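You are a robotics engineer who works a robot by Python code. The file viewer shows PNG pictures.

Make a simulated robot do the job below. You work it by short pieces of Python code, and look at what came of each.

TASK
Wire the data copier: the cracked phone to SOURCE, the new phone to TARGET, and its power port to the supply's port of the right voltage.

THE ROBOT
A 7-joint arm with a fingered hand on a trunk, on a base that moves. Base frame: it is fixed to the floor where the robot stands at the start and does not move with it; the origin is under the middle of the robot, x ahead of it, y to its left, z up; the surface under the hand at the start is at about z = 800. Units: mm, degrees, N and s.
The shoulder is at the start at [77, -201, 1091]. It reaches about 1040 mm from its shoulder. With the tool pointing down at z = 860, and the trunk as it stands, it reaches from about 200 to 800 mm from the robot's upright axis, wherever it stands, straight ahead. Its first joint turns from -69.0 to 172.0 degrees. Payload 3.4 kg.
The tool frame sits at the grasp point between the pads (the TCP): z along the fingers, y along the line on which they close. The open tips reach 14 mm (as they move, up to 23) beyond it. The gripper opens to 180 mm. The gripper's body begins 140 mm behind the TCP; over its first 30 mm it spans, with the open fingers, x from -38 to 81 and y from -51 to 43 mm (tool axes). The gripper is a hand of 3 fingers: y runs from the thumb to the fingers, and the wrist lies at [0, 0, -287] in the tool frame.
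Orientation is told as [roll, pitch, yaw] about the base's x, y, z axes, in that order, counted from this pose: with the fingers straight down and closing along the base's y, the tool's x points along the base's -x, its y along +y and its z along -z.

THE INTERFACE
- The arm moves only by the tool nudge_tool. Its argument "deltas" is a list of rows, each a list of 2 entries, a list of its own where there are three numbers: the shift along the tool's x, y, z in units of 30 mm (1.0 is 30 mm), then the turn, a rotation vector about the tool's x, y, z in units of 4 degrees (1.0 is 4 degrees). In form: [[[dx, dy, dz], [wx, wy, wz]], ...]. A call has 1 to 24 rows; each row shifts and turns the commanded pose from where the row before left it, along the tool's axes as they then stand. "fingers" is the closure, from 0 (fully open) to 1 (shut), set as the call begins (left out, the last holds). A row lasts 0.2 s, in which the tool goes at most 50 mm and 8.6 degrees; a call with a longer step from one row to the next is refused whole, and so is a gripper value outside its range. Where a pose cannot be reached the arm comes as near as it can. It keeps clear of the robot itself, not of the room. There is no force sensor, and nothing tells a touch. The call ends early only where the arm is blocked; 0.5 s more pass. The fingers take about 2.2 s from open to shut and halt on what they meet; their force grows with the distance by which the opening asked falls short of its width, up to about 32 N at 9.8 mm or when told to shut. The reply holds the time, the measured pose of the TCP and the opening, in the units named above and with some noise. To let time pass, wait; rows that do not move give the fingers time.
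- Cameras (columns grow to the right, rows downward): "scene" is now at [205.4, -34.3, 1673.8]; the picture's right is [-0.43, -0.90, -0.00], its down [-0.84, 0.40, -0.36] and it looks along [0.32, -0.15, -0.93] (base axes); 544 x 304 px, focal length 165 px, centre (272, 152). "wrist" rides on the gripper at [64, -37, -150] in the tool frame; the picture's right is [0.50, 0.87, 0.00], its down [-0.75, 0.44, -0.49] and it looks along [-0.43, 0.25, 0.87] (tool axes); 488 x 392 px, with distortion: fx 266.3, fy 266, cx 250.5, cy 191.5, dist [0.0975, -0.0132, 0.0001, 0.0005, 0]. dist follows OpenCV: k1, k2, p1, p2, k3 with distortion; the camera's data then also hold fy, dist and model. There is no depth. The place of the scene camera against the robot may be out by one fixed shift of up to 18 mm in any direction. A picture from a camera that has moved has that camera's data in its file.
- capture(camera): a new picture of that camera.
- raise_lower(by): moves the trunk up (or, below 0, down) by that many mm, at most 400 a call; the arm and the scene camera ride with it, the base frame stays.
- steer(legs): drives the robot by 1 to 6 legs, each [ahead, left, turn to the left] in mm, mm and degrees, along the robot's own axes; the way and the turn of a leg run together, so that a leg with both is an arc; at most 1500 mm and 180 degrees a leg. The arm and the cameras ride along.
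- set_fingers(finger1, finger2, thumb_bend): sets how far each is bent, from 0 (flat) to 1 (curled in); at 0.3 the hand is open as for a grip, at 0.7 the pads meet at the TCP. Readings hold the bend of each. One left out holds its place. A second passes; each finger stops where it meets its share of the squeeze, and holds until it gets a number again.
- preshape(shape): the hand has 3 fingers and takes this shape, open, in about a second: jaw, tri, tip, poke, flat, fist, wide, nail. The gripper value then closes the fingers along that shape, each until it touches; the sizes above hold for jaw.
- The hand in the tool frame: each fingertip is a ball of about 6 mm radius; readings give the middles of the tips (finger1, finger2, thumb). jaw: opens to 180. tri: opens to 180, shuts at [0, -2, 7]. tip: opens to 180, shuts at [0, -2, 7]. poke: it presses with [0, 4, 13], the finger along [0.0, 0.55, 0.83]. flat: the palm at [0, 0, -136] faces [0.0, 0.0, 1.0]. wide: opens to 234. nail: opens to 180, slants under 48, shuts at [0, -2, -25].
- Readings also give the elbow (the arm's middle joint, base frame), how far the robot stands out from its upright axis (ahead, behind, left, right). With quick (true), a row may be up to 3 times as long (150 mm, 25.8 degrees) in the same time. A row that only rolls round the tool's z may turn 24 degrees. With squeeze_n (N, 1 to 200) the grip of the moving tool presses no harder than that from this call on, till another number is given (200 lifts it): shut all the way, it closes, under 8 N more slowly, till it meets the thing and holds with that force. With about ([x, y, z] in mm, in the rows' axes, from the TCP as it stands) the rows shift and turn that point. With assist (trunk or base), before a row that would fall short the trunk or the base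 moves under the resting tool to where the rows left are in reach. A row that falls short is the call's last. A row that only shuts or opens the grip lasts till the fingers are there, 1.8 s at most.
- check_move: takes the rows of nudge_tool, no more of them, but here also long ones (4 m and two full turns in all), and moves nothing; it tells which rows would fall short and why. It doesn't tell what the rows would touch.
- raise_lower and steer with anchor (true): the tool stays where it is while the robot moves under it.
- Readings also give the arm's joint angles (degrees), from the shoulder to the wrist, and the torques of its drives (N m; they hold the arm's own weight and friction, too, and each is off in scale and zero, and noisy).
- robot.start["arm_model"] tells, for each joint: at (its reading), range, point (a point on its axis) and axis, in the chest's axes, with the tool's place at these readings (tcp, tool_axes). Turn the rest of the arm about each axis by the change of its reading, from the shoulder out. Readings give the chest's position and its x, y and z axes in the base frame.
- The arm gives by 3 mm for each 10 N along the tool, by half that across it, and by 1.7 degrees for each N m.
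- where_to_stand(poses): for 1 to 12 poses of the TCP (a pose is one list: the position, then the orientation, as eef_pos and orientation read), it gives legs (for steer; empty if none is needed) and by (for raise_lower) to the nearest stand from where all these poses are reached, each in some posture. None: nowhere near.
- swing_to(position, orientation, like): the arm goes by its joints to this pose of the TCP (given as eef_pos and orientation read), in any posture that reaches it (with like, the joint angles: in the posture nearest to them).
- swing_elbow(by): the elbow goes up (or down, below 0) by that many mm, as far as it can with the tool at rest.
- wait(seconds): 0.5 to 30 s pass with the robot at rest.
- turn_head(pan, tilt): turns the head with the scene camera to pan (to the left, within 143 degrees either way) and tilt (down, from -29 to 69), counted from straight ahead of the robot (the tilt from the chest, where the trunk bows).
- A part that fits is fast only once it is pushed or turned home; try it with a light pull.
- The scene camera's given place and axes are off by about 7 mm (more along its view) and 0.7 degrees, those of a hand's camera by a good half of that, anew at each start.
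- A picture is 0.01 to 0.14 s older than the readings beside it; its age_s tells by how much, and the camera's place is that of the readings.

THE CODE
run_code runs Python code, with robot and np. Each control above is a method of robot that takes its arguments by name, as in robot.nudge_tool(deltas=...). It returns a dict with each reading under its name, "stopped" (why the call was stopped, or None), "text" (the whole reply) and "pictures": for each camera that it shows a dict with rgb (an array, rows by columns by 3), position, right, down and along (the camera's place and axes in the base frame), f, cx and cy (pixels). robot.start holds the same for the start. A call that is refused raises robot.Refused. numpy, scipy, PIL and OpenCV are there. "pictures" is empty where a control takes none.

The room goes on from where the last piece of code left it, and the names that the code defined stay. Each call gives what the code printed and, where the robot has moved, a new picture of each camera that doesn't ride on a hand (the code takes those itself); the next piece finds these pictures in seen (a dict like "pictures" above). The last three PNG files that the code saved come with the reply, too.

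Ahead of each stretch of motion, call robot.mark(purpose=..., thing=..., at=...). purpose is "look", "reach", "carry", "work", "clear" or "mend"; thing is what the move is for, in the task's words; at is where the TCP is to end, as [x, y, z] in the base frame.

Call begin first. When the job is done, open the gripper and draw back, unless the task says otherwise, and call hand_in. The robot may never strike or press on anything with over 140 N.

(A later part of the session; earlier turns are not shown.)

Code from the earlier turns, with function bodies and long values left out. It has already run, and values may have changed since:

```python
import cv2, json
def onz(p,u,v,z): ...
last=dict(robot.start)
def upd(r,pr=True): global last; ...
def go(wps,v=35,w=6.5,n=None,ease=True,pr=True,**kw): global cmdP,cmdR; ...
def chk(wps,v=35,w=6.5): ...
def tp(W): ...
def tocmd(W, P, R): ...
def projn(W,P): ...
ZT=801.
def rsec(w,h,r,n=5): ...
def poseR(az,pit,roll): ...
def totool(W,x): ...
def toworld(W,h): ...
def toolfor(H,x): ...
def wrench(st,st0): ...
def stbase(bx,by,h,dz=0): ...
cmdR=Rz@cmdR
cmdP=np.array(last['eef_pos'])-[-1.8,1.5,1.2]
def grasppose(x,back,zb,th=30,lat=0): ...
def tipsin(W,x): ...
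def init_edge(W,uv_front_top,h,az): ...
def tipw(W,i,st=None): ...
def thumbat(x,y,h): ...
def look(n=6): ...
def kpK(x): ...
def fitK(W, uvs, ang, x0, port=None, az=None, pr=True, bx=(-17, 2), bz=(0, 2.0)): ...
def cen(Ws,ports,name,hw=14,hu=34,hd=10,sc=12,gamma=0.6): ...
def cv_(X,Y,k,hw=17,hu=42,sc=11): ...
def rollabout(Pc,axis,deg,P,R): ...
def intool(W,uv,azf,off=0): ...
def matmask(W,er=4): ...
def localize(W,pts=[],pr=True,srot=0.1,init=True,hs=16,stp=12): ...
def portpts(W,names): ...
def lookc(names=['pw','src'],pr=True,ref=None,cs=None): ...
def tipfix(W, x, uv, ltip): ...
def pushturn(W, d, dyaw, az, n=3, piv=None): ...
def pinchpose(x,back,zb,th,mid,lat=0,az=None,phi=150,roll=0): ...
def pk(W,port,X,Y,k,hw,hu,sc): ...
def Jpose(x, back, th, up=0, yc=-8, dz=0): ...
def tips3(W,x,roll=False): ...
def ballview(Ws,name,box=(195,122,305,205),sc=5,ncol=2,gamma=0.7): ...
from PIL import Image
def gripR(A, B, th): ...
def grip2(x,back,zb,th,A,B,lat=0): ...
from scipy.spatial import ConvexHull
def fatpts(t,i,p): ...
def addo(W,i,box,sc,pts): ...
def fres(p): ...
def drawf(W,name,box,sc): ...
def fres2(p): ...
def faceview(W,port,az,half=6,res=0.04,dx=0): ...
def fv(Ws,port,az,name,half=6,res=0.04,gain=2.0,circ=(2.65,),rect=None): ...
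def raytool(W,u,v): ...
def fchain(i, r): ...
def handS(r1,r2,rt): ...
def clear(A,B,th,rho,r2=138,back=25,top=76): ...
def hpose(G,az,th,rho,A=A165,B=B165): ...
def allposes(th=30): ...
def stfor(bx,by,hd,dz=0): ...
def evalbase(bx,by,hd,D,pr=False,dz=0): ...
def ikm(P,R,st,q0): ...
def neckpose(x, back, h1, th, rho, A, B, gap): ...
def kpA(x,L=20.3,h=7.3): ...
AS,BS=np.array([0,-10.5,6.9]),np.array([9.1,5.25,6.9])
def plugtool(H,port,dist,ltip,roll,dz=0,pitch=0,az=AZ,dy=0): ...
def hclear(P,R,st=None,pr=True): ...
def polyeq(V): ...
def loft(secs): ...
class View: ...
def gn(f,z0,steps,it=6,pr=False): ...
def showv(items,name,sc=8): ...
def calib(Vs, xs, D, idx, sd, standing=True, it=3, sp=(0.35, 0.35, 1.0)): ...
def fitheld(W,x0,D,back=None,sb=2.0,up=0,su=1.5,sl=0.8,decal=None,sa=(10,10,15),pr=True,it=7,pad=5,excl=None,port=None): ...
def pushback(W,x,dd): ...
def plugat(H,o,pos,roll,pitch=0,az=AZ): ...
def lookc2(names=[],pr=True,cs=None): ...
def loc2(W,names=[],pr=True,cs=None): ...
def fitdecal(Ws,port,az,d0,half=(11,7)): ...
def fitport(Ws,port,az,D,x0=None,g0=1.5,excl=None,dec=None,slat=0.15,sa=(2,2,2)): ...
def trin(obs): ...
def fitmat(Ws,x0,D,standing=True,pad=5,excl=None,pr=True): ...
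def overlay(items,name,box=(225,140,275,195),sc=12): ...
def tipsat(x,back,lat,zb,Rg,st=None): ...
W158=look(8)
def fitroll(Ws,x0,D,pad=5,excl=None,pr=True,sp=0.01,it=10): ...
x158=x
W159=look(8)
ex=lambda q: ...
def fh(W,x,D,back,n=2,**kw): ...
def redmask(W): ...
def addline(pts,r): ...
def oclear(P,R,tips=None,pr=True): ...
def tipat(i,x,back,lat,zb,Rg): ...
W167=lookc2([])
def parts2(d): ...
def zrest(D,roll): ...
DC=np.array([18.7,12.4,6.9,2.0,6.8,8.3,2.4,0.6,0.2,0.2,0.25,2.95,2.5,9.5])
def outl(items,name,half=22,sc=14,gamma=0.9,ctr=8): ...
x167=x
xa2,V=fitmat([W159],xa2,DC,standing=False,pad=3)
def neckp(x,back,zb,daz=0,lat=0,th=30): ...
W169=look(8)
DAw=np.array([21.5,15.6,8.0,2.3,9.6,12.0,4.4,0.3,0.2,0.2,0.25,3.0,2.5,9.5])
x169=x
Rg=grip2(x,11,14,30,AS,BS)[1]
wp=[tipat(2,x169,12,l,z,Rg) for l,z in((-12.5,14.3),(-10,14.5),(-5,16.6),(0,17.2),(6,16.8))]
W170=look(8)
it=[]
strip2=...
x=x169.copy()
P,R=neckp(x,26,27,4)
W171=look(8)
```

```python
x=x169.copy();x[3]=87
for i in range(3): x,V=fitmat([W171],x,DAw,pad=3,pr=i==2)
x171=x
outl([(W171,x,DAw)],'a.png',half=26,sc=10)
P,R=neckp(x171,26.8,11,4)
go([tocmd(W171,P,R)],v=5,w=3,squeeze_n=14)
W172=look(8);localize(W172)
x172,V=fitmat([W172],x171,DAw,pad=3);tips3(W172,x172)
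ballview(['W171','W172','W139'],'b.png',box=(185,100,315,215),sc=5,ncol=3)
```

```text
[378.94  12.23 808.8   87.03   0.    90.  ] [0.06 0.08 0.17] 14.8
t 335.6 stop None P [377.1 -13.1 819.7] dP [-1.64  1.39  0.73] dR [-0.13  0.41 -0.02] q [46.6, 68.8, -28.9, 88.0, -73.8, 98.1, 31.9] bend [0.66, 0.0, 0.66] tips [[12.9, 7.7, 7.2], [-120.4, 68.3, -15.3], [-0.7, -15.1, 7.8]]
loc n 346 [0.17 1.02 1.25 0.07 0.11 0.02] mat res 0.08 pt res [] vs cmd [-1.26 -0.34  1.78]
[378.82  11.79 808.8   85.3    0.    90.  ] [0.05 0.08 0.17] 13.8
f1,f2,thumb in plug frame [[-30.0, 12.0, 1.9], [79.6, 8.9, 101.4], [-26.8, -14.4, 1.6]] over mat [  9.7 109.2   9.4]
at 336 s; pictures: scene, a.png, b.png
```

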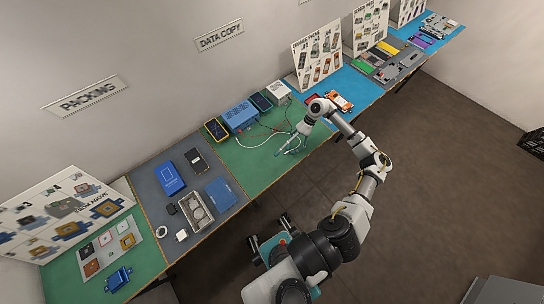

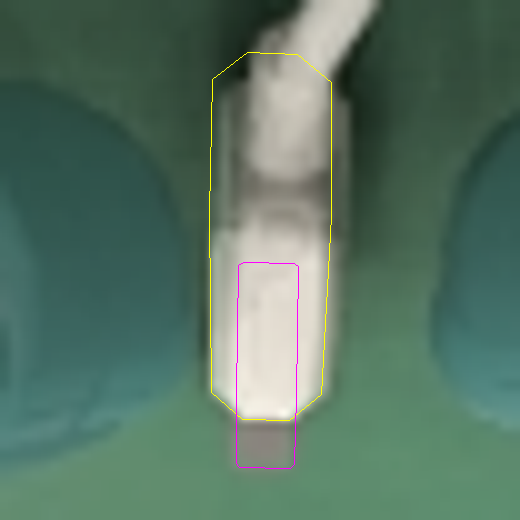

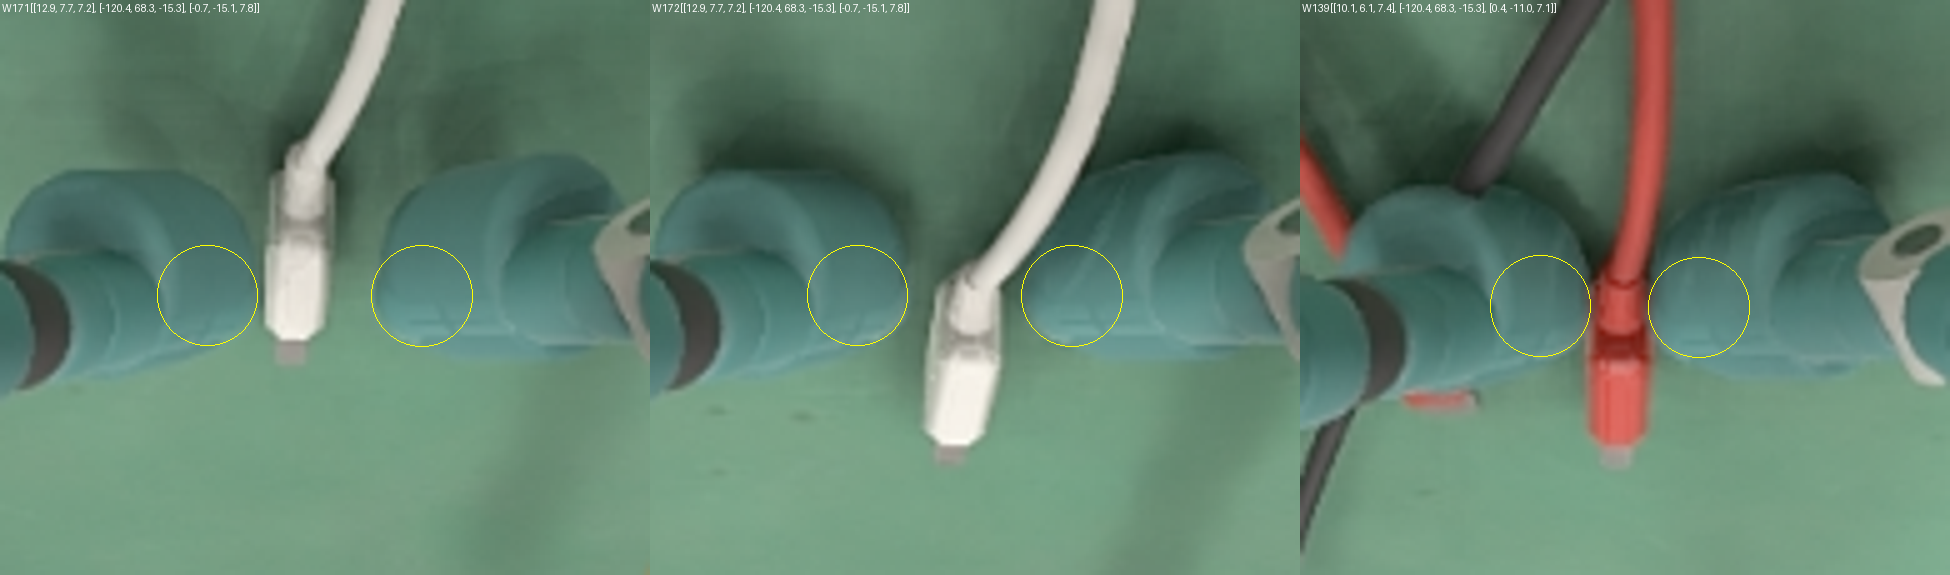

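```python
upd(robot.set_fingers(finger1=0.76,thumb_bend=0.75))
W173=look(8);localize(W173)
tips3(W173,x172)
ballview(['W172','W173','W140'],'b.png',box=(185,100,315,215),sc=5,ncol=3)
```

```text
t 336.7 stop None P [377.1 -13.1 819.7] dP [-1.64  1.39  0.73] dR [-0.13  0.41 -0.02] q [46.6, 68.9, -28.9, 88.0, -73.8, 98.1, 32.0] bend [0.7, 0.0, 0.74] tips [[4.3, 5.6, 4.1], [-120.4, 68.3, -15.3], [0.4, -4.0, 4.5]]
loc n 262 [0.32 0.97 1.01 0.09 0.15 0.  ] mat res 0.08 pt res [] vs cmd [-1.24 -0.54  1.56]
f1,f2,thumb in plug frame [[-26.0, 6.2, 7.8], [79.5, 8.9, 101.1], [-26.0, -4.1, 6.7]] over mat [ 15.6 108.9  14.5]
at 337 s; pictures: scene, b.png
```

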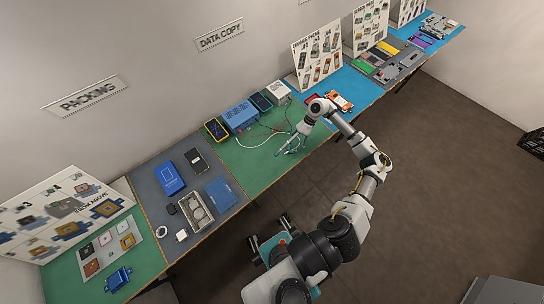

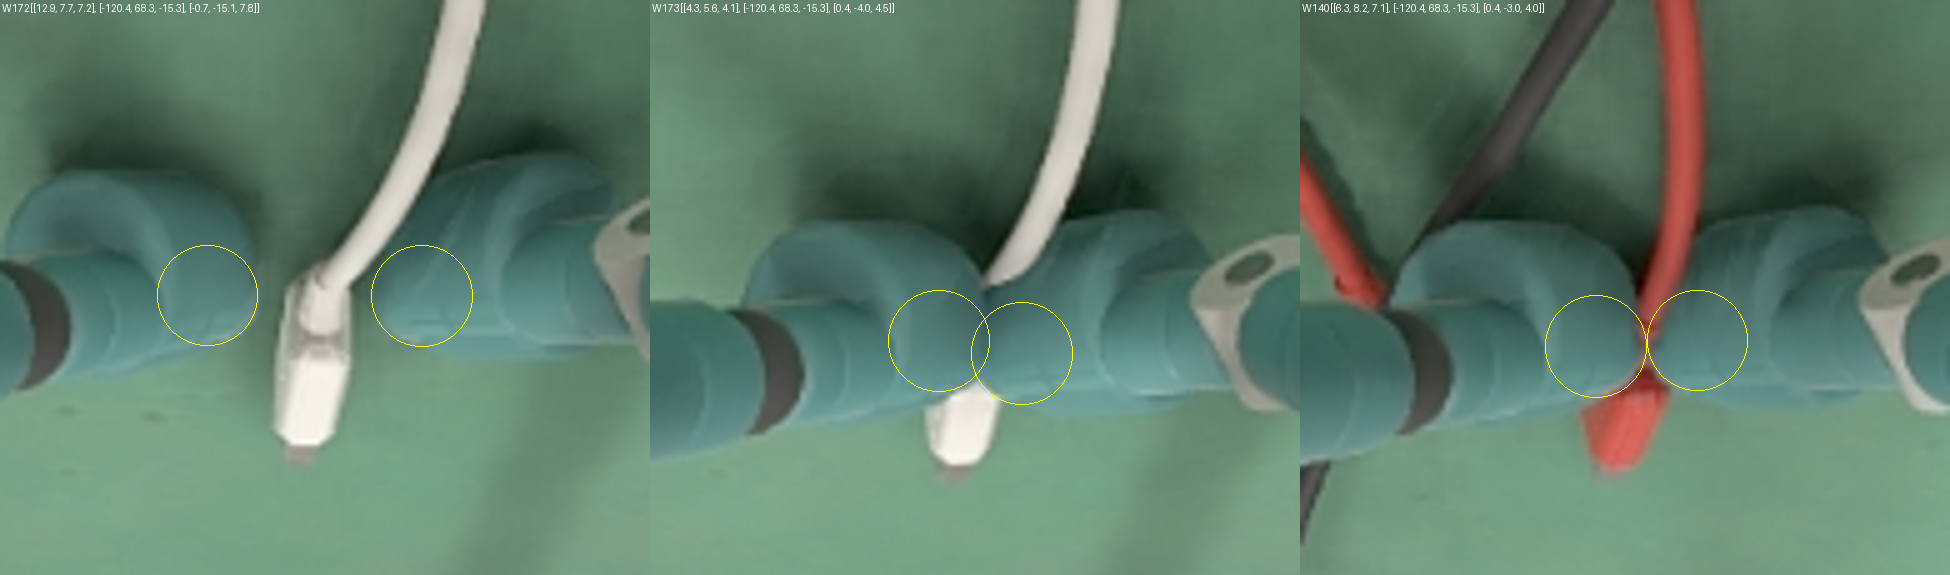

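```python
x0=x172.copy();x0[:3]+=[0,1,1.5]
x173,V=fh(W173,x0,DAw,26.5,up=5.5,sa=(8,8,10));H=totool(W173,x173)
Pa,Ra=toolfor(H,np.r_[392,30,835,74,0,x173[5]])
robot.mark(purpose='carry',thing='white cable USB-A plug to SOURCE (rolled flat on the way)',at=[652,62,893])
go([tocmd(W173,Pa,Ra)],v=9,w=3)
W174=look(8);localize(W174)
x174,V=fh(W174,toworld(W174,H),DAw,26.5,up=5.5,sa=(8,8,10))
outl([(W173,x173,DAw),(W174,x174,DAw)],'a.png',half=22,sc=12)
ballview(['W173','W174'],'b.png',box=(195,120,305,215),sc=6)
```

```text
pose [377.37  12.11 811.07  86.3   -7.56 100.71] sig [0.2 0.1 0.6 0.4 0.7 1.8] pinch [-26.6   0.2   1.5] rms 4.4
t 338.6 stop None P [385.6   4.6 837.6] dP [-1.71  1.58 -1.66] dR [-0.34  0.37  0.1 ] q [36.8, 74.0, -23.6, 92.8, -64.4, 85.8, 39.8] bend [0.72, 0.0, 0.73] tips [[1.0, 3.2, 3.4], [-120.4, 68.3, -15.3], [0.4, -4.0, 4.5]]
loc n 185 [-0.3  -0.87  0.82 -0.02  0.27  0.03] mat res 0.1 pt res [] vs cmd [-0.71 -0.3   1.11]
pose [393.62  30.66 833.91  71.65   3.62  99.5 ] sig [1.3 1.4 1.  3.9 4.9 7.3] pinch [-26.5  -0.    5. ] rms 0.8
at 339 s; pictures: scene, a.png, b.png
```

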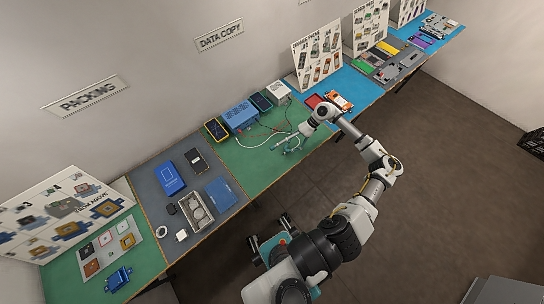

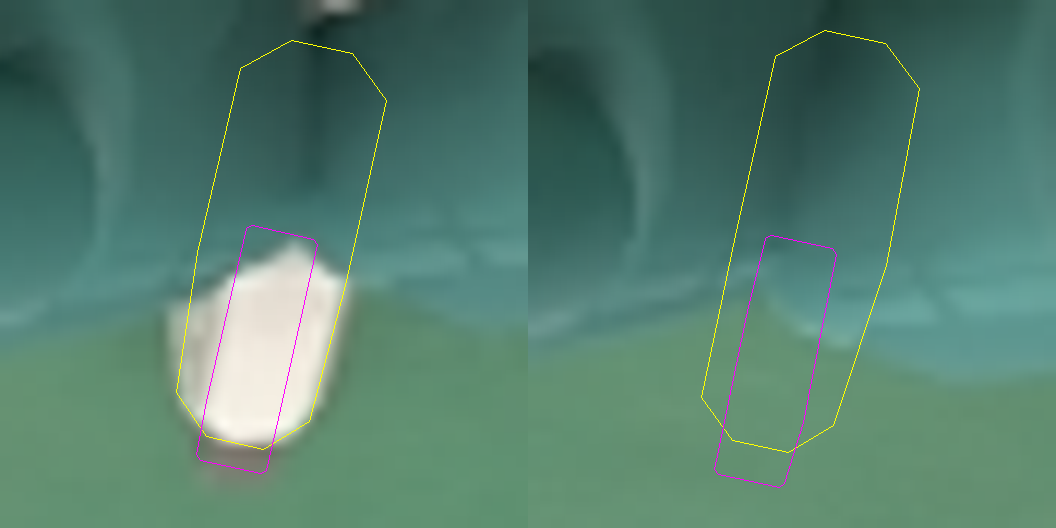

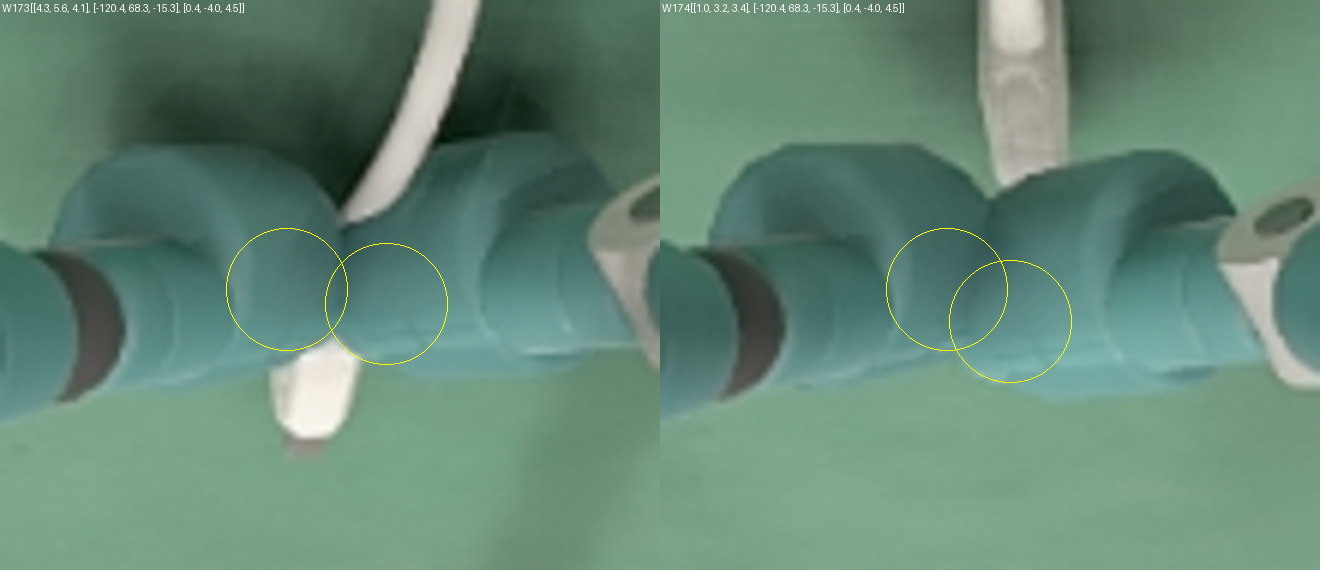

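```python
names=[k for k in globals() if k[0]=='W' and k[1:].isdigit()]
tab={}
for k in names:
    st=globals()[k].get('st',{})
    if 'fingertips' in st and 'bend' in st:
        for i in range(3):
            t=st['fingertips'][i];az=np.radians([30,150,270][i]);tab.setdefault((i,st['bend'][i]),[]).append((t[0]*np.cos(az)+t[1]*np.sin(az),t[2]))
for k in sorted(tab): print(k,len(tab[k]),np.median(tab[k],0).round(1))
x=np.r_[onz(W174,256,152,ZT+12),80,0,90]
for i in range(3): x,V=fitmat([W174],x,DAw,pad=3,pr=i==2)
x174=x;outl([(W174,x,DAw)],'a.png',half=28,sc=10)
Image.fromarray(np.clip(W174['rgb'],0,255).astype(np.uint8)).rotate(180).resize((976,784),Image.BICUBIC).save('b.png')
```

```text
(0, 0.3) 2 [95.1  7.2]
(0, 0.54) 1 [42.5  7.3]
(0, 0.62) 9 [24.4  7.6]
(0, 0.63) 1 [22.7  7.3]
(0, 0.64) 5 [20.9  6.9]
(0, 0.65) 6 [17.   7.4]
(0, 0.66) 31 [15.   7.2]
(0, 0.67) 10 [12.9  8.1]
(0, 0.68) 20 [10.9  7.4]
(0, 0.69) 21 [8.7 7.1]
(0, 0.7) 39 [6.7 5.7]
(0, 0.71) 23 [3.5 5. ]
(0, 0.72) 5 [0.1 3.8]
(0, 0.73) 1 [-2.5  2.8]
(1, 0.0) 109 [138.4 -15.3]
(1, 0.22) 53 [106.7   2.6]
(1, 0.27) 1 [100.1   5.4]
(1, 0.3) 2 [95.5  7. ]
(1, 0.34) 1 [86.3 13.6]
(1, 0.54) 1 [42.1  7.4]
(1, 0.68) 1 [13.3  6. ]
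(1, 0.69) 2 [9.2 8.5]
(1, 0.7) 1 [ 19.5 -25.1]
(1, 0.71) 3 [2.  6.1]
(2, 0.3) 2 [94.9  7.6]
(2, 0.48) 1 [ 20.5 -25. ]
(2, 0.54) 1 [42.8  6.6]
(2, 0.59) 1 [28.8  7.2]
(2, 0.6) 3 [28.8  8.5]
(2, 0.61) 3 [27.1  7.6]
(2, 0.62) 5 [23.8  7.8]
(2, 0.63) 7 [22.5  7.3]
(2, 0.64) 9 [19.6  7.1]
(2, 0.65) 15 [16.2  6.9]
(2, 0.66) 45 [14.9  6.7]
(2, 0.67) 23 [16.9  8.7]
(2, 0.68) 20 [9.8 6.6]
(2, 0.69) 11 [12.   9.1]
(2, 0.7) 7 [7.9 8.9]
(2, 0.72) 1 [0.8 5.3]
(2, 0.73) 3 [-5.4  3.1]
(2, 0.74) 3 [2.1 4.5]
(2, 0.75) 11 [1.  2.8]
(2, 0.76) 3 [-0.8  3.6]
[384.88  25.87 808.8   84.29   0.    90.  ] [0.15 0.13 0.36] 15.0
at 339 s; pictures: a.png, b.png
```

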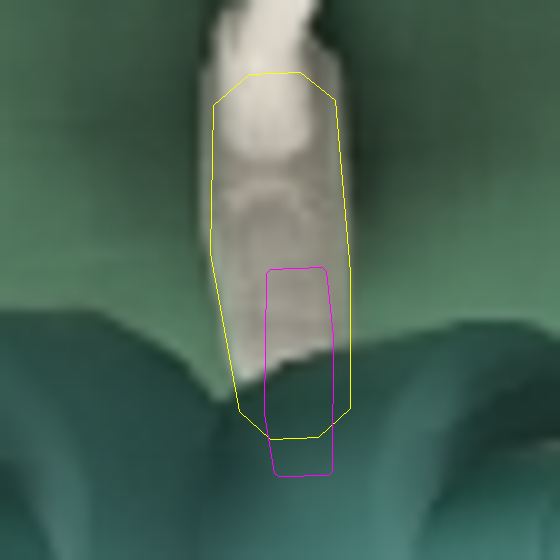

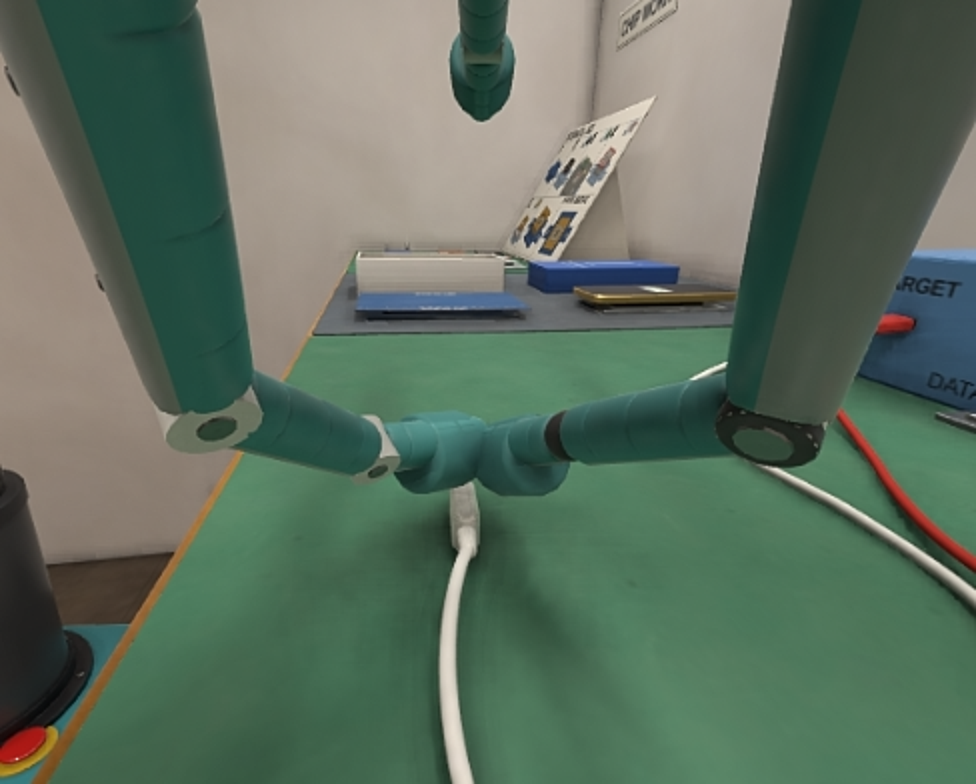

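```python
BR=np.array([0.3,0.54,0.60,0.62,0.64,0.66,0.68,0.69,0.70,0.71,0.72]);RR=np.array([95,42.5,28.8,24.2,20,15,10.7,8.5,6.3,3.5,0.5]);ZZ=np.array([7.2,7.3,7.8,7.6,7.2,7.1,7,6.6,5.8,5,3.8])
def tipb(i,b):
    az=np.radians([30,150,270][i]);r=np.interp(b,BR,RR);return np.array([r*np.cos(az),r*np.sin(az),np.interp(b,BR,ZZ)])
_g=np.array([[np.cos(a)*np.cos(e),np.sin(a)*np.cos(e),np.sin(e)] for e in np.radians(np.arange(-88,89,4)) for a in np.radians(np.arange(0,360,5))])
def padE(i,t):
    az=np.radians([30,150,270][i]);e=np.array([np.cos(az),np.sin(az),0]);z=np.array([0,0,1.]);r=t@e;al=np.radians(41.6-0.42*(r-13))
    dd=e*np.sin(al)-z*np.cos(al);nn=e*np.cos(al)+z*np.sin(al);c=t+10.33*dd+3.4*nn
    return c,np.array([16.9*dd,11.5*nn,11.5*np.cross(dd,nn)]).T
def leanR(th):
    t=np.radians(th);f=np.array([np.cos(np.radians(150))*np.cos(t),0.5*np.cos(t),np.sin(t)]);s=np.array([0.5,np.sqrt(3)/2,0]);return np.array([f,s,np.cross(f,s)])  # tool->plug frame
for th in (0,10,20,25,33,40):
    M=leanR(th);t=tipb(0,0.695);c,A=padE(0,t);c,A=M@c,M@A;tb=M@t;bot=c[2]-np.linalg.norm(A[2]);o=[]
    for h in(4.05,3.45):
      for pen in(0,1.5):
        zn=bot+pen+h
        w=np.radians(np.arange(0,80,.25));U=np.c_[0*w,-np.cos(w),-np.sin(w)];S=c+(U@A)@A.T/np.linalg.norm(U@A,axis=1)[:,None];ax=S+U*(2.7-1.0);j=np.abs(ax[:,2]-zn).argmin()
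        o.append((round(np.degrees(w[j])),round(2*(tb[1]-ax[j,1]),1),round(S[j,0]-tb[0],1)))
    c2,A2=padE(1,tipb(1,0.68));c2,A2=M@c2,M@A2;b2=c2-A2@A2[2]/np.linalg.norm(A2[2])
    print('lean',th,'ball over bottom',round(tb[2]-bot,1),'(wedge,sep,contact fwd)',o,'f2 bottom fwd,up',round(b2[0]-tb[0],1),round(b2[2]-bot,1))
print(gripR(AS,BS,30).T, leanR(33.5))
```

```text
lean 0 ball over bottom 9.5 (wedge,sep,contact fwd) [(26, np.float64(11.7), np.float64(-1.9)), (18, np.float64(12.9), np.float64(-2.0)), (30, np.float64(11.0), np.float64(-1.9)), (21, np.float64(12.5), np.float64(-2.0))] f2 bottom fwd,up 18.7 -0.7
lean 10 ball over bottom 9.9 (wedge,sep,contact fwd) [(27, np.float64(11.6), np.float64(-1.8)), (18, np.float64(12.8), np.float64(-1.9)), (30, np.float64(10.9), np.float64(-1.7)), (22, np.float64(12.4), np.float64(-1.8))] f2 bottom fwd,up 18.3 2.9
lean 20 ball over bottom 10.3 (wedge,sep,contact fwd) [(28, np.float64(11.5), np.float64(-1.7)), (19, np.float64(12.8), np.float64(-1.8)), (32, np.float64(10.8), np.float64(-1.6)), (22, np.float64(12.3), np.float64(-1.7))] f2 bottom fwd,up 17.6 6.5
lean 25 ball over bottom 10.5 (wedge,sep,contact fwd) [(29, np.float64(11.4), np.float64(-1.6)), (20, np.float64(12.7), np.float64(-1.7)), (32, np.float64(10.7), np.float64(-1.6)), (23, np.float64(12.3), np.float64(-1.7))] f2 bottom fwd,up 17.1 8.2
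lean 33 ball over bottom 11.0 (wedge,sep,contact fwd) [(30, np.float64(11.1), np.float64(-1.6)), (21, np.float64(12.6), np.float64(-1.7)), (34, np.float64(10.4), np.float64(-1.6)), (25, np.float64(12.1), np.float64(-1.6))] f2 bottom fwd,up 16.1 11.0
lean 40 ball over bottom 11.4 (wedge,sep,contact fwd) [(32, np.float64(10.9), np.float64(-1.6)), (23, np.float64(12.4), np.float64(-1.6)), (35, np.float64(10.1), np.float64(-1.6)), (26, np.float64(11.8), np.float64(-1.6))] f2 bottom fwd,up 15.0 13.3
[[-0.72  0.42  0.55]
 [ 0.5   0.87  0.  ]
 [-0.48  0.28 -0.83]] [[-0.72  0.42  0.55]
 [ 0.5   0.87  0.  ]
 [-0.48  0.28 -0.83]]
at 339 s; pictures: none, as the robot has not moved
```

```python
def padpts2(i,t): c,A=padE(i,np.array(t));return np.vstack([c+_g@A.T,np.array(t)+_g[::3]*6])
def pdist(X,x,D,part=0):
    e=parts2(D)[part];L_=(X-x[:3])@poseR(*x[3:6]);d=(L_@e[:,:3].T+e[:,3]).max(1);j=d.argmin();return round(d[j],1),L_[j].round(1)
def padW(W,i): P,R=tp(W);return P+padpts2(i,W['st']['fingertips'][i])@R.T
xa3=np.r_[367.45,13.6,ZT+zrest(DAw,11),85.5,0,11]
print('A',pdist(padW(W170,2),xa3,DAw));print('C1',pdist(padW(W159,0),xa2,DC));print('C2',pdist(padW(W167,2),x167,DC));print('C0',pdist(padW(W158,0),x158,DC))
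for k in('W160','W121','W122','W107','W139','W172'):
    W=globals()[k];print(k,[(padW(W,i)[:,2].min()-ZT).round(1) for i in(0,2)],np.array(W['st']['eef_pos'])[2]-W['cmd'][0][2],(tp(W)[0]-W['cmd'][0])[2].round(1))
```

```text
A (np.float64(-0.2), array([-12.4,  -5. ,   3.8]))
C1 (np.float64(0.3), array([-11.2,   4.4,   3.7]))
C2 (np.float64(0.5), array([-12.4,  -4.3,   3.9]))
C0 (np.float64(1.1), array([-12.1,  -0.6,  -4.6]))
W160 [np.float64(-3.3), np.float64(-2.9)] 1.2688815317857234 2.4
W121 [np.float64(-2.4), np.float64(-3.0)] 1.3789594984721134 2.5
W122 [np.float64(-3.1), np.float64(-3.1)] -0.7210405015279093 0.7
W107 [np.float64(-4.9), np.float64(-0.8)] -0.46150738232154254 1.9
W139 [np.float64(-1.5), np.float64(-1.3)] -1.1529971537318033 0.9
W172 [np.float64(-1.0), np.float64(-1.2)] 0.7316773987340639 1.8
at 339 s; pictures: none, as the robot has not moved
```

```python
def strokepath(D,b0,ea=11.5,eb=14.6):
    # plug rolls toward +y; finger ellipse starts with its bottom at b0; returns theta, finger y, bottom z, plug axis y
    p=rsec(D[2],D[1],D[3],2);o=np.array([0,D[1]/2]);th=0;out=[]
    def pts(o,th): c,s=np.cos(th),np.sin(th);Rr=np.array([[c,s],[-s,c]]);q=np.vstack([np.linspace(a,b,30) for a,b in zip(p,np.roll(p,-1,0))]);return q@Rr.T+o,p@Rr.T+o
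    def gap(F,Q): d=np.hypot((Q[:,0]-F[0])/ea,(Q[:,1]-F[1])/eb);j=d.argmin();return d[j]-1,j
    Q,V=pts(o,0);F=np.array([-30.,b0+eb])
    while gap(F,Q)[0]>0: F[0]+=0.02
    for k in range(91):
        if k%10==0: out.append((k,F[0],F[1]-eb,o[0]))
        g,j=gap(F,Q);low=V[V[:,1]<1e-6];pv=low[low[:,0].argmax()] if len(low) else V[V[:,1].argmin()];d=np.radians(1);Rr=np.array([[np.cos(d),np.sin(d)],[-np.sin(d),np.cos(d)]])
        o=pv+Rr@(o-pv);th+=d;Q2,V=pts(o,th);o[1]-=V[:,1].min();Q2,V=pts(o,th);F=F+Q2[j]-Q[j];Q=Q2
        g,j=gap(F,Q);n=(F-Q[j])/[ea**2,eb**2];F-=n/np.linalg.norm(n)*g*12
    return np.array(out)
for b0 in(6,8): print(strokepath(DAw,b0).round(1).T)
for b0 in(4,6): print(strokepath(DC,b0).round(1).T)
```

```text
[[  0.   10.   20.   30.   40.   50.   60.   70.   80.   90. ]
 [-13.9 -11.6  -9.1  -6.6  -4.5  -2.8  -1.3   0.2   1.5   2.9]
 [  6.    6.8   7.2   7.1   6.9   6.8   7.1   7.4   7.6   7.8]
 [  0.    1.4   2.8   4.1   5.4   6.6   7.7   8.8   9.7  10.5]]
[[  0.   10.   20.   30.   40.   50.   60.   70.   80.   90. ]
 [-12.9 -10.5  -8.   -5.4  -3.1  -1.    0.7   2.3   3.8   5.2]
 [  8.    8.8   9.1   9.1   8.6   8.3   8.2   8.1   8.1   8. ]
 [  0.    1.4   2.8   4.1   5.4   6.6   7.7   8.8   9.7  10.5]]
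[[  0.   10.   20.   30.   40.   50.   60.   70.   80.   90. ]
 [-13.  -11.1  -9.1  -7.1  -5.4  -4.   -2.8  -1.6  -0.5   0.7]
 [  4.    4.7   5.1   5.1   4.9   5.    5.3   5.8   6.1   6.2]
 [  0.    1.1   2.2   3.3   4.3   5.3   6.2   7.    7.8   8.5]]
[[  0.   10.   20.   30.   40.   50.   60.   70.   80.   90. ]
 [-11.7  -9.8  -7.8  -5.8  -3.8  -2.2  -0.7   0.6   1.8   3. ]
 [  6.    6.7   7.1   7.1   6.7   6.5   6.5   6.6   6.7   6.8]
 [  0.    1.1   2.2   3.3   4.3   5.3   6.2   7.    7.8   8.5]]
at 339 s; pictures: none, as the robot has not moved
```

```python
robot.mark(purpose='mend',thing='white cable USB-A plug (slipped out; lay it flat and grip it anew)',at=[396,10,830])
upd(robot.set_fingers(finger1=0.585,finger2=0.68,thumb_bend=0.585))
def handR(az,th,roll=0): return poseR(az,0,roll)@leanR(th)
def botpt(i,R,t=None):
    c,A=padE(i,np.array(last['fingertips'][i] if t is None else t));c,A=R@c,R@A;return c-A@A[2]/np.linalg.norm(A[2])
def f2at(x,back,lat,zb,R):
    G=x[:3]+poseR(x[3],0,0)@[-back,lat,0];G[2]=ZT+zb;return G-botpt(1,R)
R9=handR(x174[3]+2,9)
Ph=f2at(x174,10.5,-15.5,24,R9)
print([(Ph+botpt(i,R9)-[0,0,ZT]).round(1) for i in range(3)])
chk([(Ph,R9),(f2at(x174,10.5,-15.5,8,R9),R9),(f2at(x174,10.5,11,8,R9),R9)],10,5)
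```

```text
t 339.9 stop None P [385.6   4.6 837.4] dP [-1.71  1.58 -1.86] dR [-0.34  0.24 -0.06] q [36.7, 74.0, -23.6, 92.8, -64.4, 85.7, 39.8] bend [0.58, 0.33, 0.58] tips [[27.9, 17.2, 6.6], [-76.5, 43.6, 10.1], [0.3, -33.4, 7.2]]
[array([359.4, -92.1,   8.9]), array([399.3,  13.9,  24. ]), array([424. , -97.6,   8.1])]
every row is in reach
fingertips at the last pose, as now bent (base frame): [[335.0, -87.0, 804.0], [371.0, 15.0, 816.0], [393.0, -91.0, 803.0]]
at 340 s; pictures: scene
```

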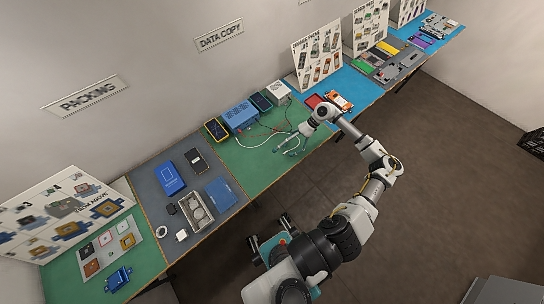

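```python
def f2at(x,back,lat,zb,R,t=None):
    G=x[:3]+poseR(x[3],0,0)@[-back,lat,0];G[2]=ZT+zb;return G-botpt(1,R,t)
t2=tipb(1,0.68)
Ph=f2at(x174,10.5,-13,24,R9,t2)
print([(Ph+botpt(i,R9,t2 if i==1 else None)-[0,0,ZT]).round(1) for i in range(3)],Ph,cmdP)
chk([(Ph,R9),(f2at(x174,10.5,-15.5,8,R9,t2),R9),(f2at(x174,10.5,11,8,R9,t2),R9)],10,5)
go([tocmd(W174,Ph,R9)],v=10,w=5)
W175=look(8);localize(W175)
Image.fromarray(np.clip(W175['rgb'],0,255).astype(np.uint8)).rotate(180).resize((976,784),Image.BICUBIC).save('a.png')
ballview(['W175'],'b.png',box=(170,80,330,240),sc=5,ncol=1)
```

```text
[array([362.3, -15.7,  20. ]), array([396.8,  14.1,  24. ]), array([426.9, -21.2,  19.2])] [395.76  -1.47 838.96] [387.31   3.02 839.26]
every row is in reach
fingertips at the last pose, as now bent (base frame): [[341.0, -10.0, 814.0], [377.0, 91.0, 827.0], [398.0, -15.0, 814.0]]
t 342.2 stop None P [395.   -0.7 838.5] dP [-1.47  0.47  0.64] dR [-0.34  0.26  0.25] q [64.5, 64.4, -39.2, 101.1, -93.5, 105.7, 53.9] bend [0.58, 0.68, 0.58] tips [[27.9, 17.2, 6.6], [-9.7, 5.4, 7.2], [0.3, -33.4, 7.2]]
loc n 769 [-0.02 -0.12  0.8  -0.26  0.13  0.11] mat res 0.09 pt res [] vs cmd [-0.62 -0.13  1.17]
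at 342 s; pictures: scene, a.png, b.png
```

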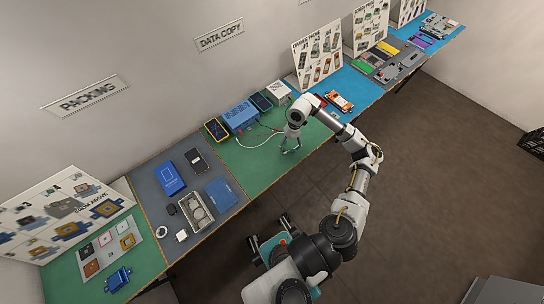

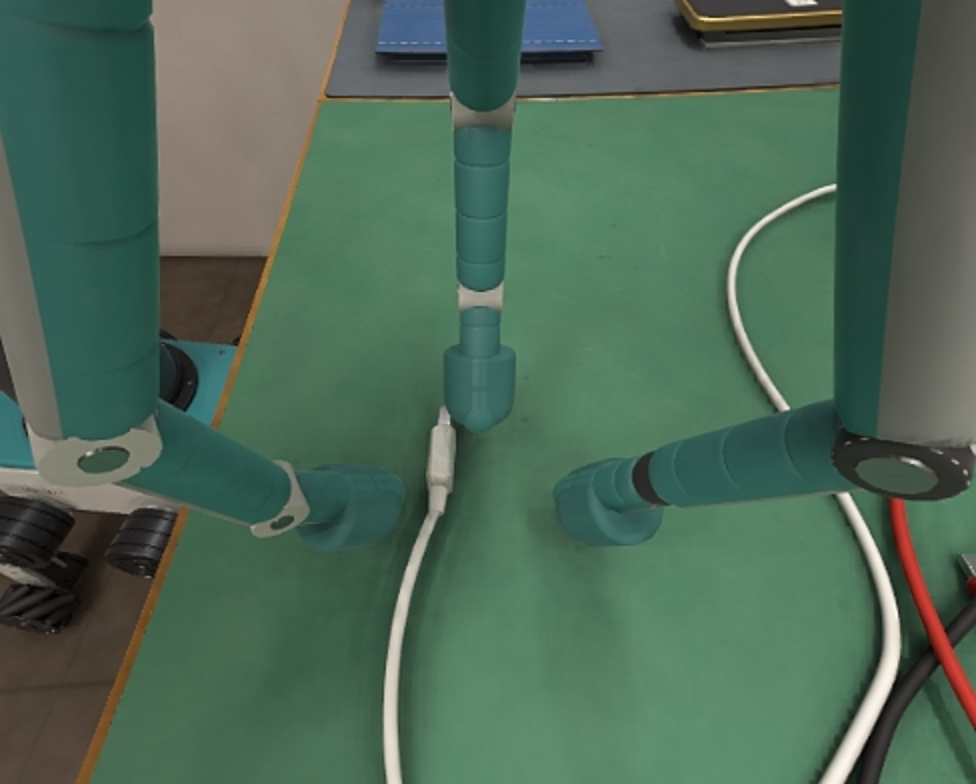

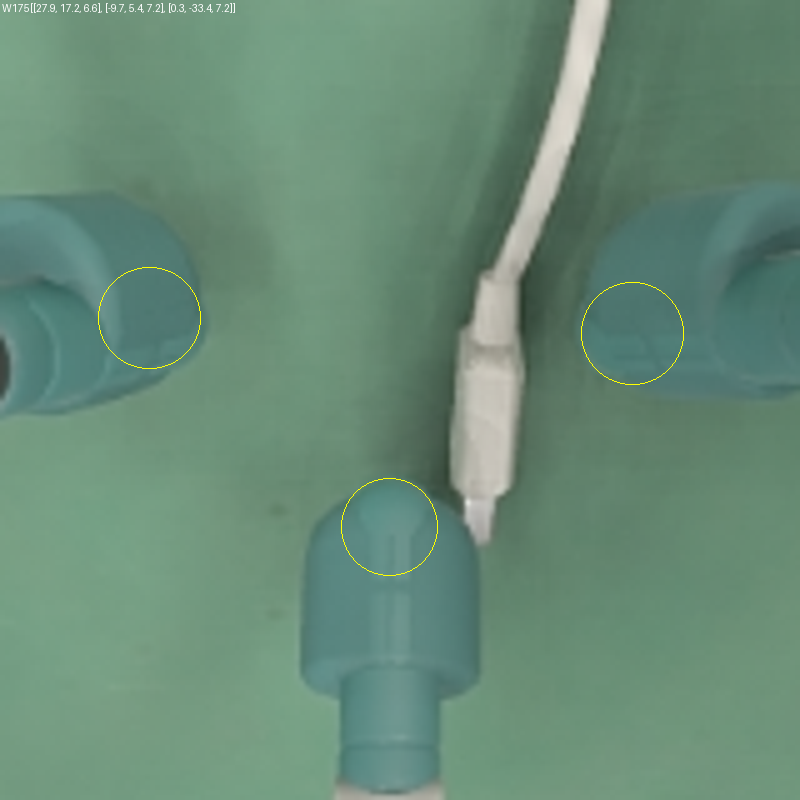

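```python
def f2ex(W):
    uv=projn(W,padW(W,1));e=ConvexHull(uv).equations;return lambda q:(q@e[:,:2].T+e[:,2]).max(1)<1.5
x=x174.copy();x[:3]=onz(W175,266,178.5,ZT+14)
for i in range(3): x,V=fitmat([W175],x,DAw,pad=3,pr=i==2,excl=f2ex(W175))
x175=x;outl([(W175,x,DAw)],'a.png',half=30,sc=10)
R9=handR(x175[3]+3,9)
wp=[f2at(x175,10.5,l,z,R9) for l,z in((-15.3,8.0),(-12.9,8.1),(-7,9.2),(0,8.7),(10.8,8.5))]
for P in wp[::4]: print([((P+botpt(i,R9)-x175[:3])@poseR(x175[3],0,0)+[0,0,7.8]).round(1) for i in range(3)])
```

```text
[384.29  19.36 808.8   83.73   0.    90.  ] [0.05 0.07 0.17] 7.2
[array([-44.6,  15.6,   4.1]), array([-10.5, -15.3,   8. ]), array([-42.5, -49.2,   3.3])]
[array([-44.6,  41.7,   4.6]), array([-10.5,  10.8,   8.5]), array([-42.5, -23.1,   3.8])]
at 342 s; pictures: a.png
```

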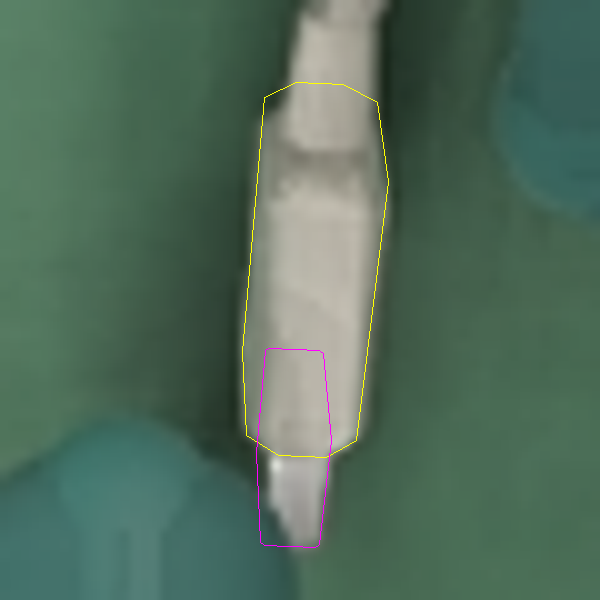

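```python
go([tocmd(W175,wp[0],R9)],v=5,w=3)
go([tocmd(W175,P,R9) for P in wp[1:]],v=3.2)
W176=look(8);localize(W176)
ballview(['W175','W176'],'b.png',box=(170,80,330,240),sc=5)
P,R=tp(W176);print([((P+botpt(i,R)-x175[:3])@poseR(x175[3],0,0)+[0,0,7.8]).round(1) for i in range(3)]);print(wrench(last,W175['st']))
```

```text
t 343.7 stop None P [396.1  -8.1 821.5] dP [-1.79  0.54 -0.42] dR [ 0.17  0.23 -0.15] q [62.7, 65.1, -39.5, 100.4, -94.2, 103.7, 52.1] bend [0.58, 0.68, 0.58] tips [[27.9, 17.2, 6.6], [-9.7, 5.4, 7.2], [0.3, -33.4, 7.2]]
t 346.2 stop None P [371.6  -5.  821.8] dP [-0.34  0.79 -0.62] dR [-0.33  0.57  0.34] q [60.5, 68.5, -38.7, 104.8, -92.3, 102.6, 53.4] bend [0.58, 0.68, 0.58] tips [[27.9, 17.2, 6.6], [-9.7, 5.4, 7.2], [0.3, -33.4, 7.2]]
loc n 716 [ 1.38 -0.87  0.17  0.06  0.08 -0.07] mat res 0.09 pt res [] vs cmd [0.1  0.01 1.06]
[array([-44.6,  40.9,   4.7]), array([-10.3,  10.2,   8.3]), array([-42.1, -23.9,   3.7])]
[ 0.06 -0.13  1.58]
at 346 s; pictures: scene, b.png
```

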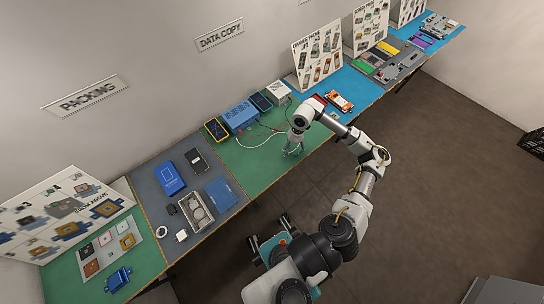

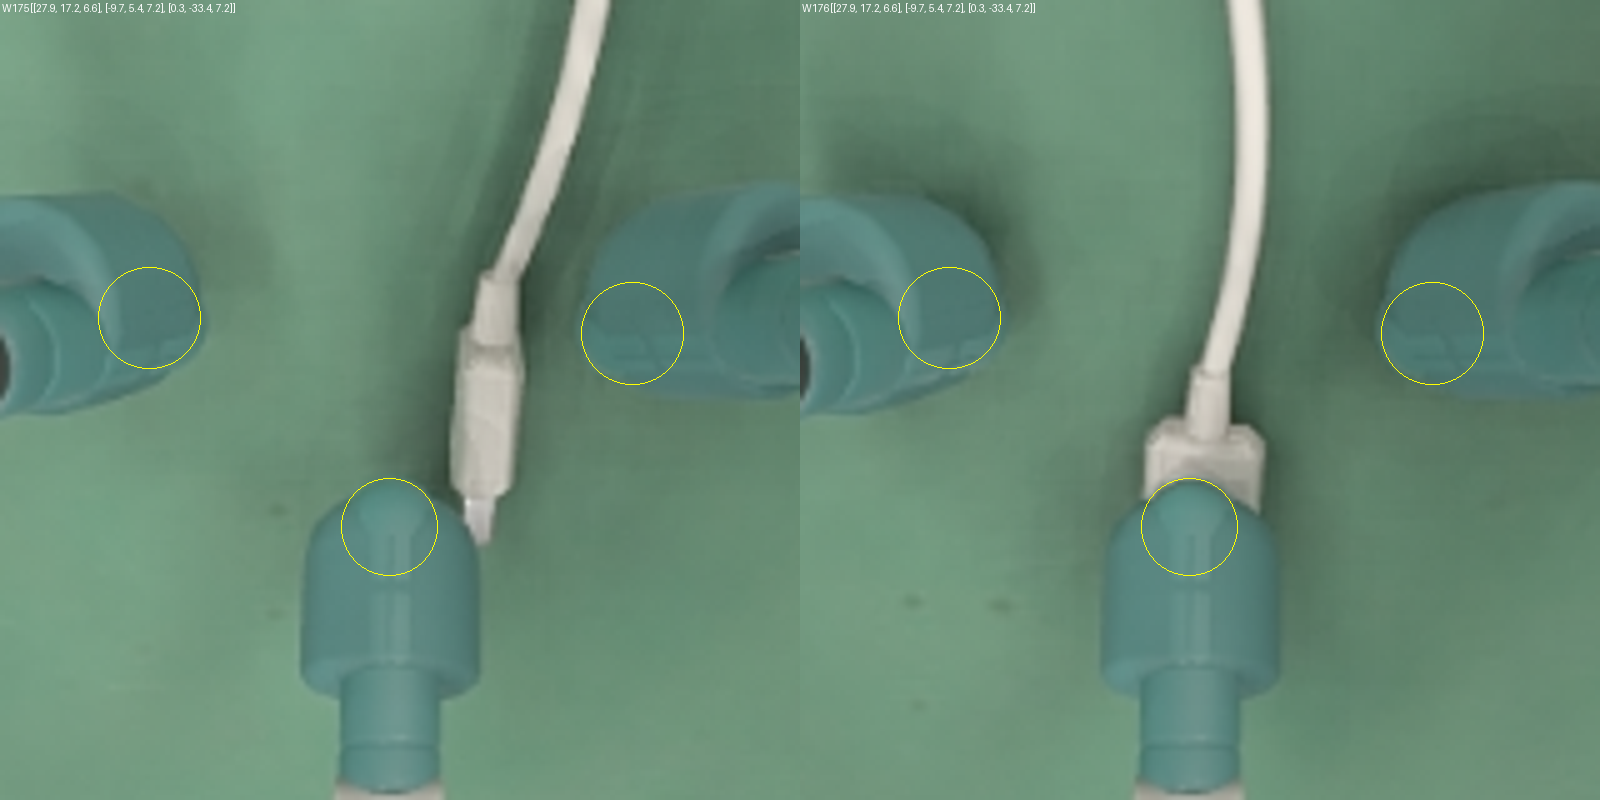

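```python
x=x175.copy();x[:3]+=poseR(x[3],0,0)@[0,12,0];x[3]=85;x[5]=3
for i in range(3): x,V=fitroll([W176],x,DAw,pad=3,pr=i==2,excl=f2ex(W176))
x176=x;outl([(W176,x,DAw)],'a.png',half=26,sc=11,ctr=18)
upd(robot.set_fingers(finger1=0.67,thumb_bend=0.67))
W177=look(8);localize(W177);tips3(W177,x176)
ballview(['W176','W177'],'b.png',box=(190,110,310,230),sc=6)
for th in(9,17,25,30,33):
    R=handR(x176[3]+3,th);P=f2at(x176,10.5,0,8.3,R);Rp=poseR(x176[3],0,0)
    print(th,[((P+botpt(i,R)-x176[:3])@Rp+[0,0,x176[2]-ZT]).round(1) for i in(0,2)],((P+R@(tipb(0,.695)+tipb(2,.695))/2-x176[:3])@Rp).round(1),[pdist(P+padpts2(i,last['fingertips'][i])@R.T,x176,DAw)[0] for i in(0,2)])
```

```text
[372.95  22.25 805.24  83.     0.     2.55] [0.12 0.08 0.33 0.93] 7.3
t 347.1 stop None P [371.5  -5.  821.8] dP [-0.44  0.79 -0.62] dR [-0.33  0.57  0.34] q [60.5, 68.5, -38.7, 104.8, -92.3, 102.6, 53.4] bend [0.67, 0.68, 0.66] tips [[11.8, 7.3, 6.2], [-9.7, 5.4, 7.2], [0.6, -15.3, 6.6]]
loc n 637 [ 0.98 -0.5   0.2   0.08  0.03 -0.08] mat res 0.08 pt res [] vs cmd [-0.31  0.48  1.09]
f1,f2,thumb in plug frame [[-33.9, 9.8, 11.2], [-15.5, -1.4, 12.8], [-33.7, -15.4, 10.5]] over mat [15.4 17.1 14.7]
9 [array([-35.1,  15. ,   5.6]), array([-34.9, -17.9,   5. ])] [-29.2  -0.8  11.4] [np.float64(8.3), np.float64(9.6)]
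17 [array([-34.7,  15.3,   2.3]), array([-34.4, -18.2,   1.5])] [-28.7  -0.8   8.9] [np.float64(6.2), np.float64(7.5)]
25 [array([-34.2,  15.7,  -0.9]), array([-33.7, -18.5,  -1.9])] [-28.   -0.7   6.4] [np.float64(4.6), np.float64(5.6)]
30 [array([-33.8,  16. ,  -2.9]), array([-33.1, -18.8,  -4. ])] [-27.4  -0.7   4.9] [np.float64(3.7), np.float64(4.7)]
33 [array([-33.5,  16.2,  -4. ]), array([-32.8, -18.9,  -5.2])] [-27.   -0.7   4. ] [np.float64(3.2), np.float64(4.3)]
at 347 s; pictures: scene, a.png, b.png
```

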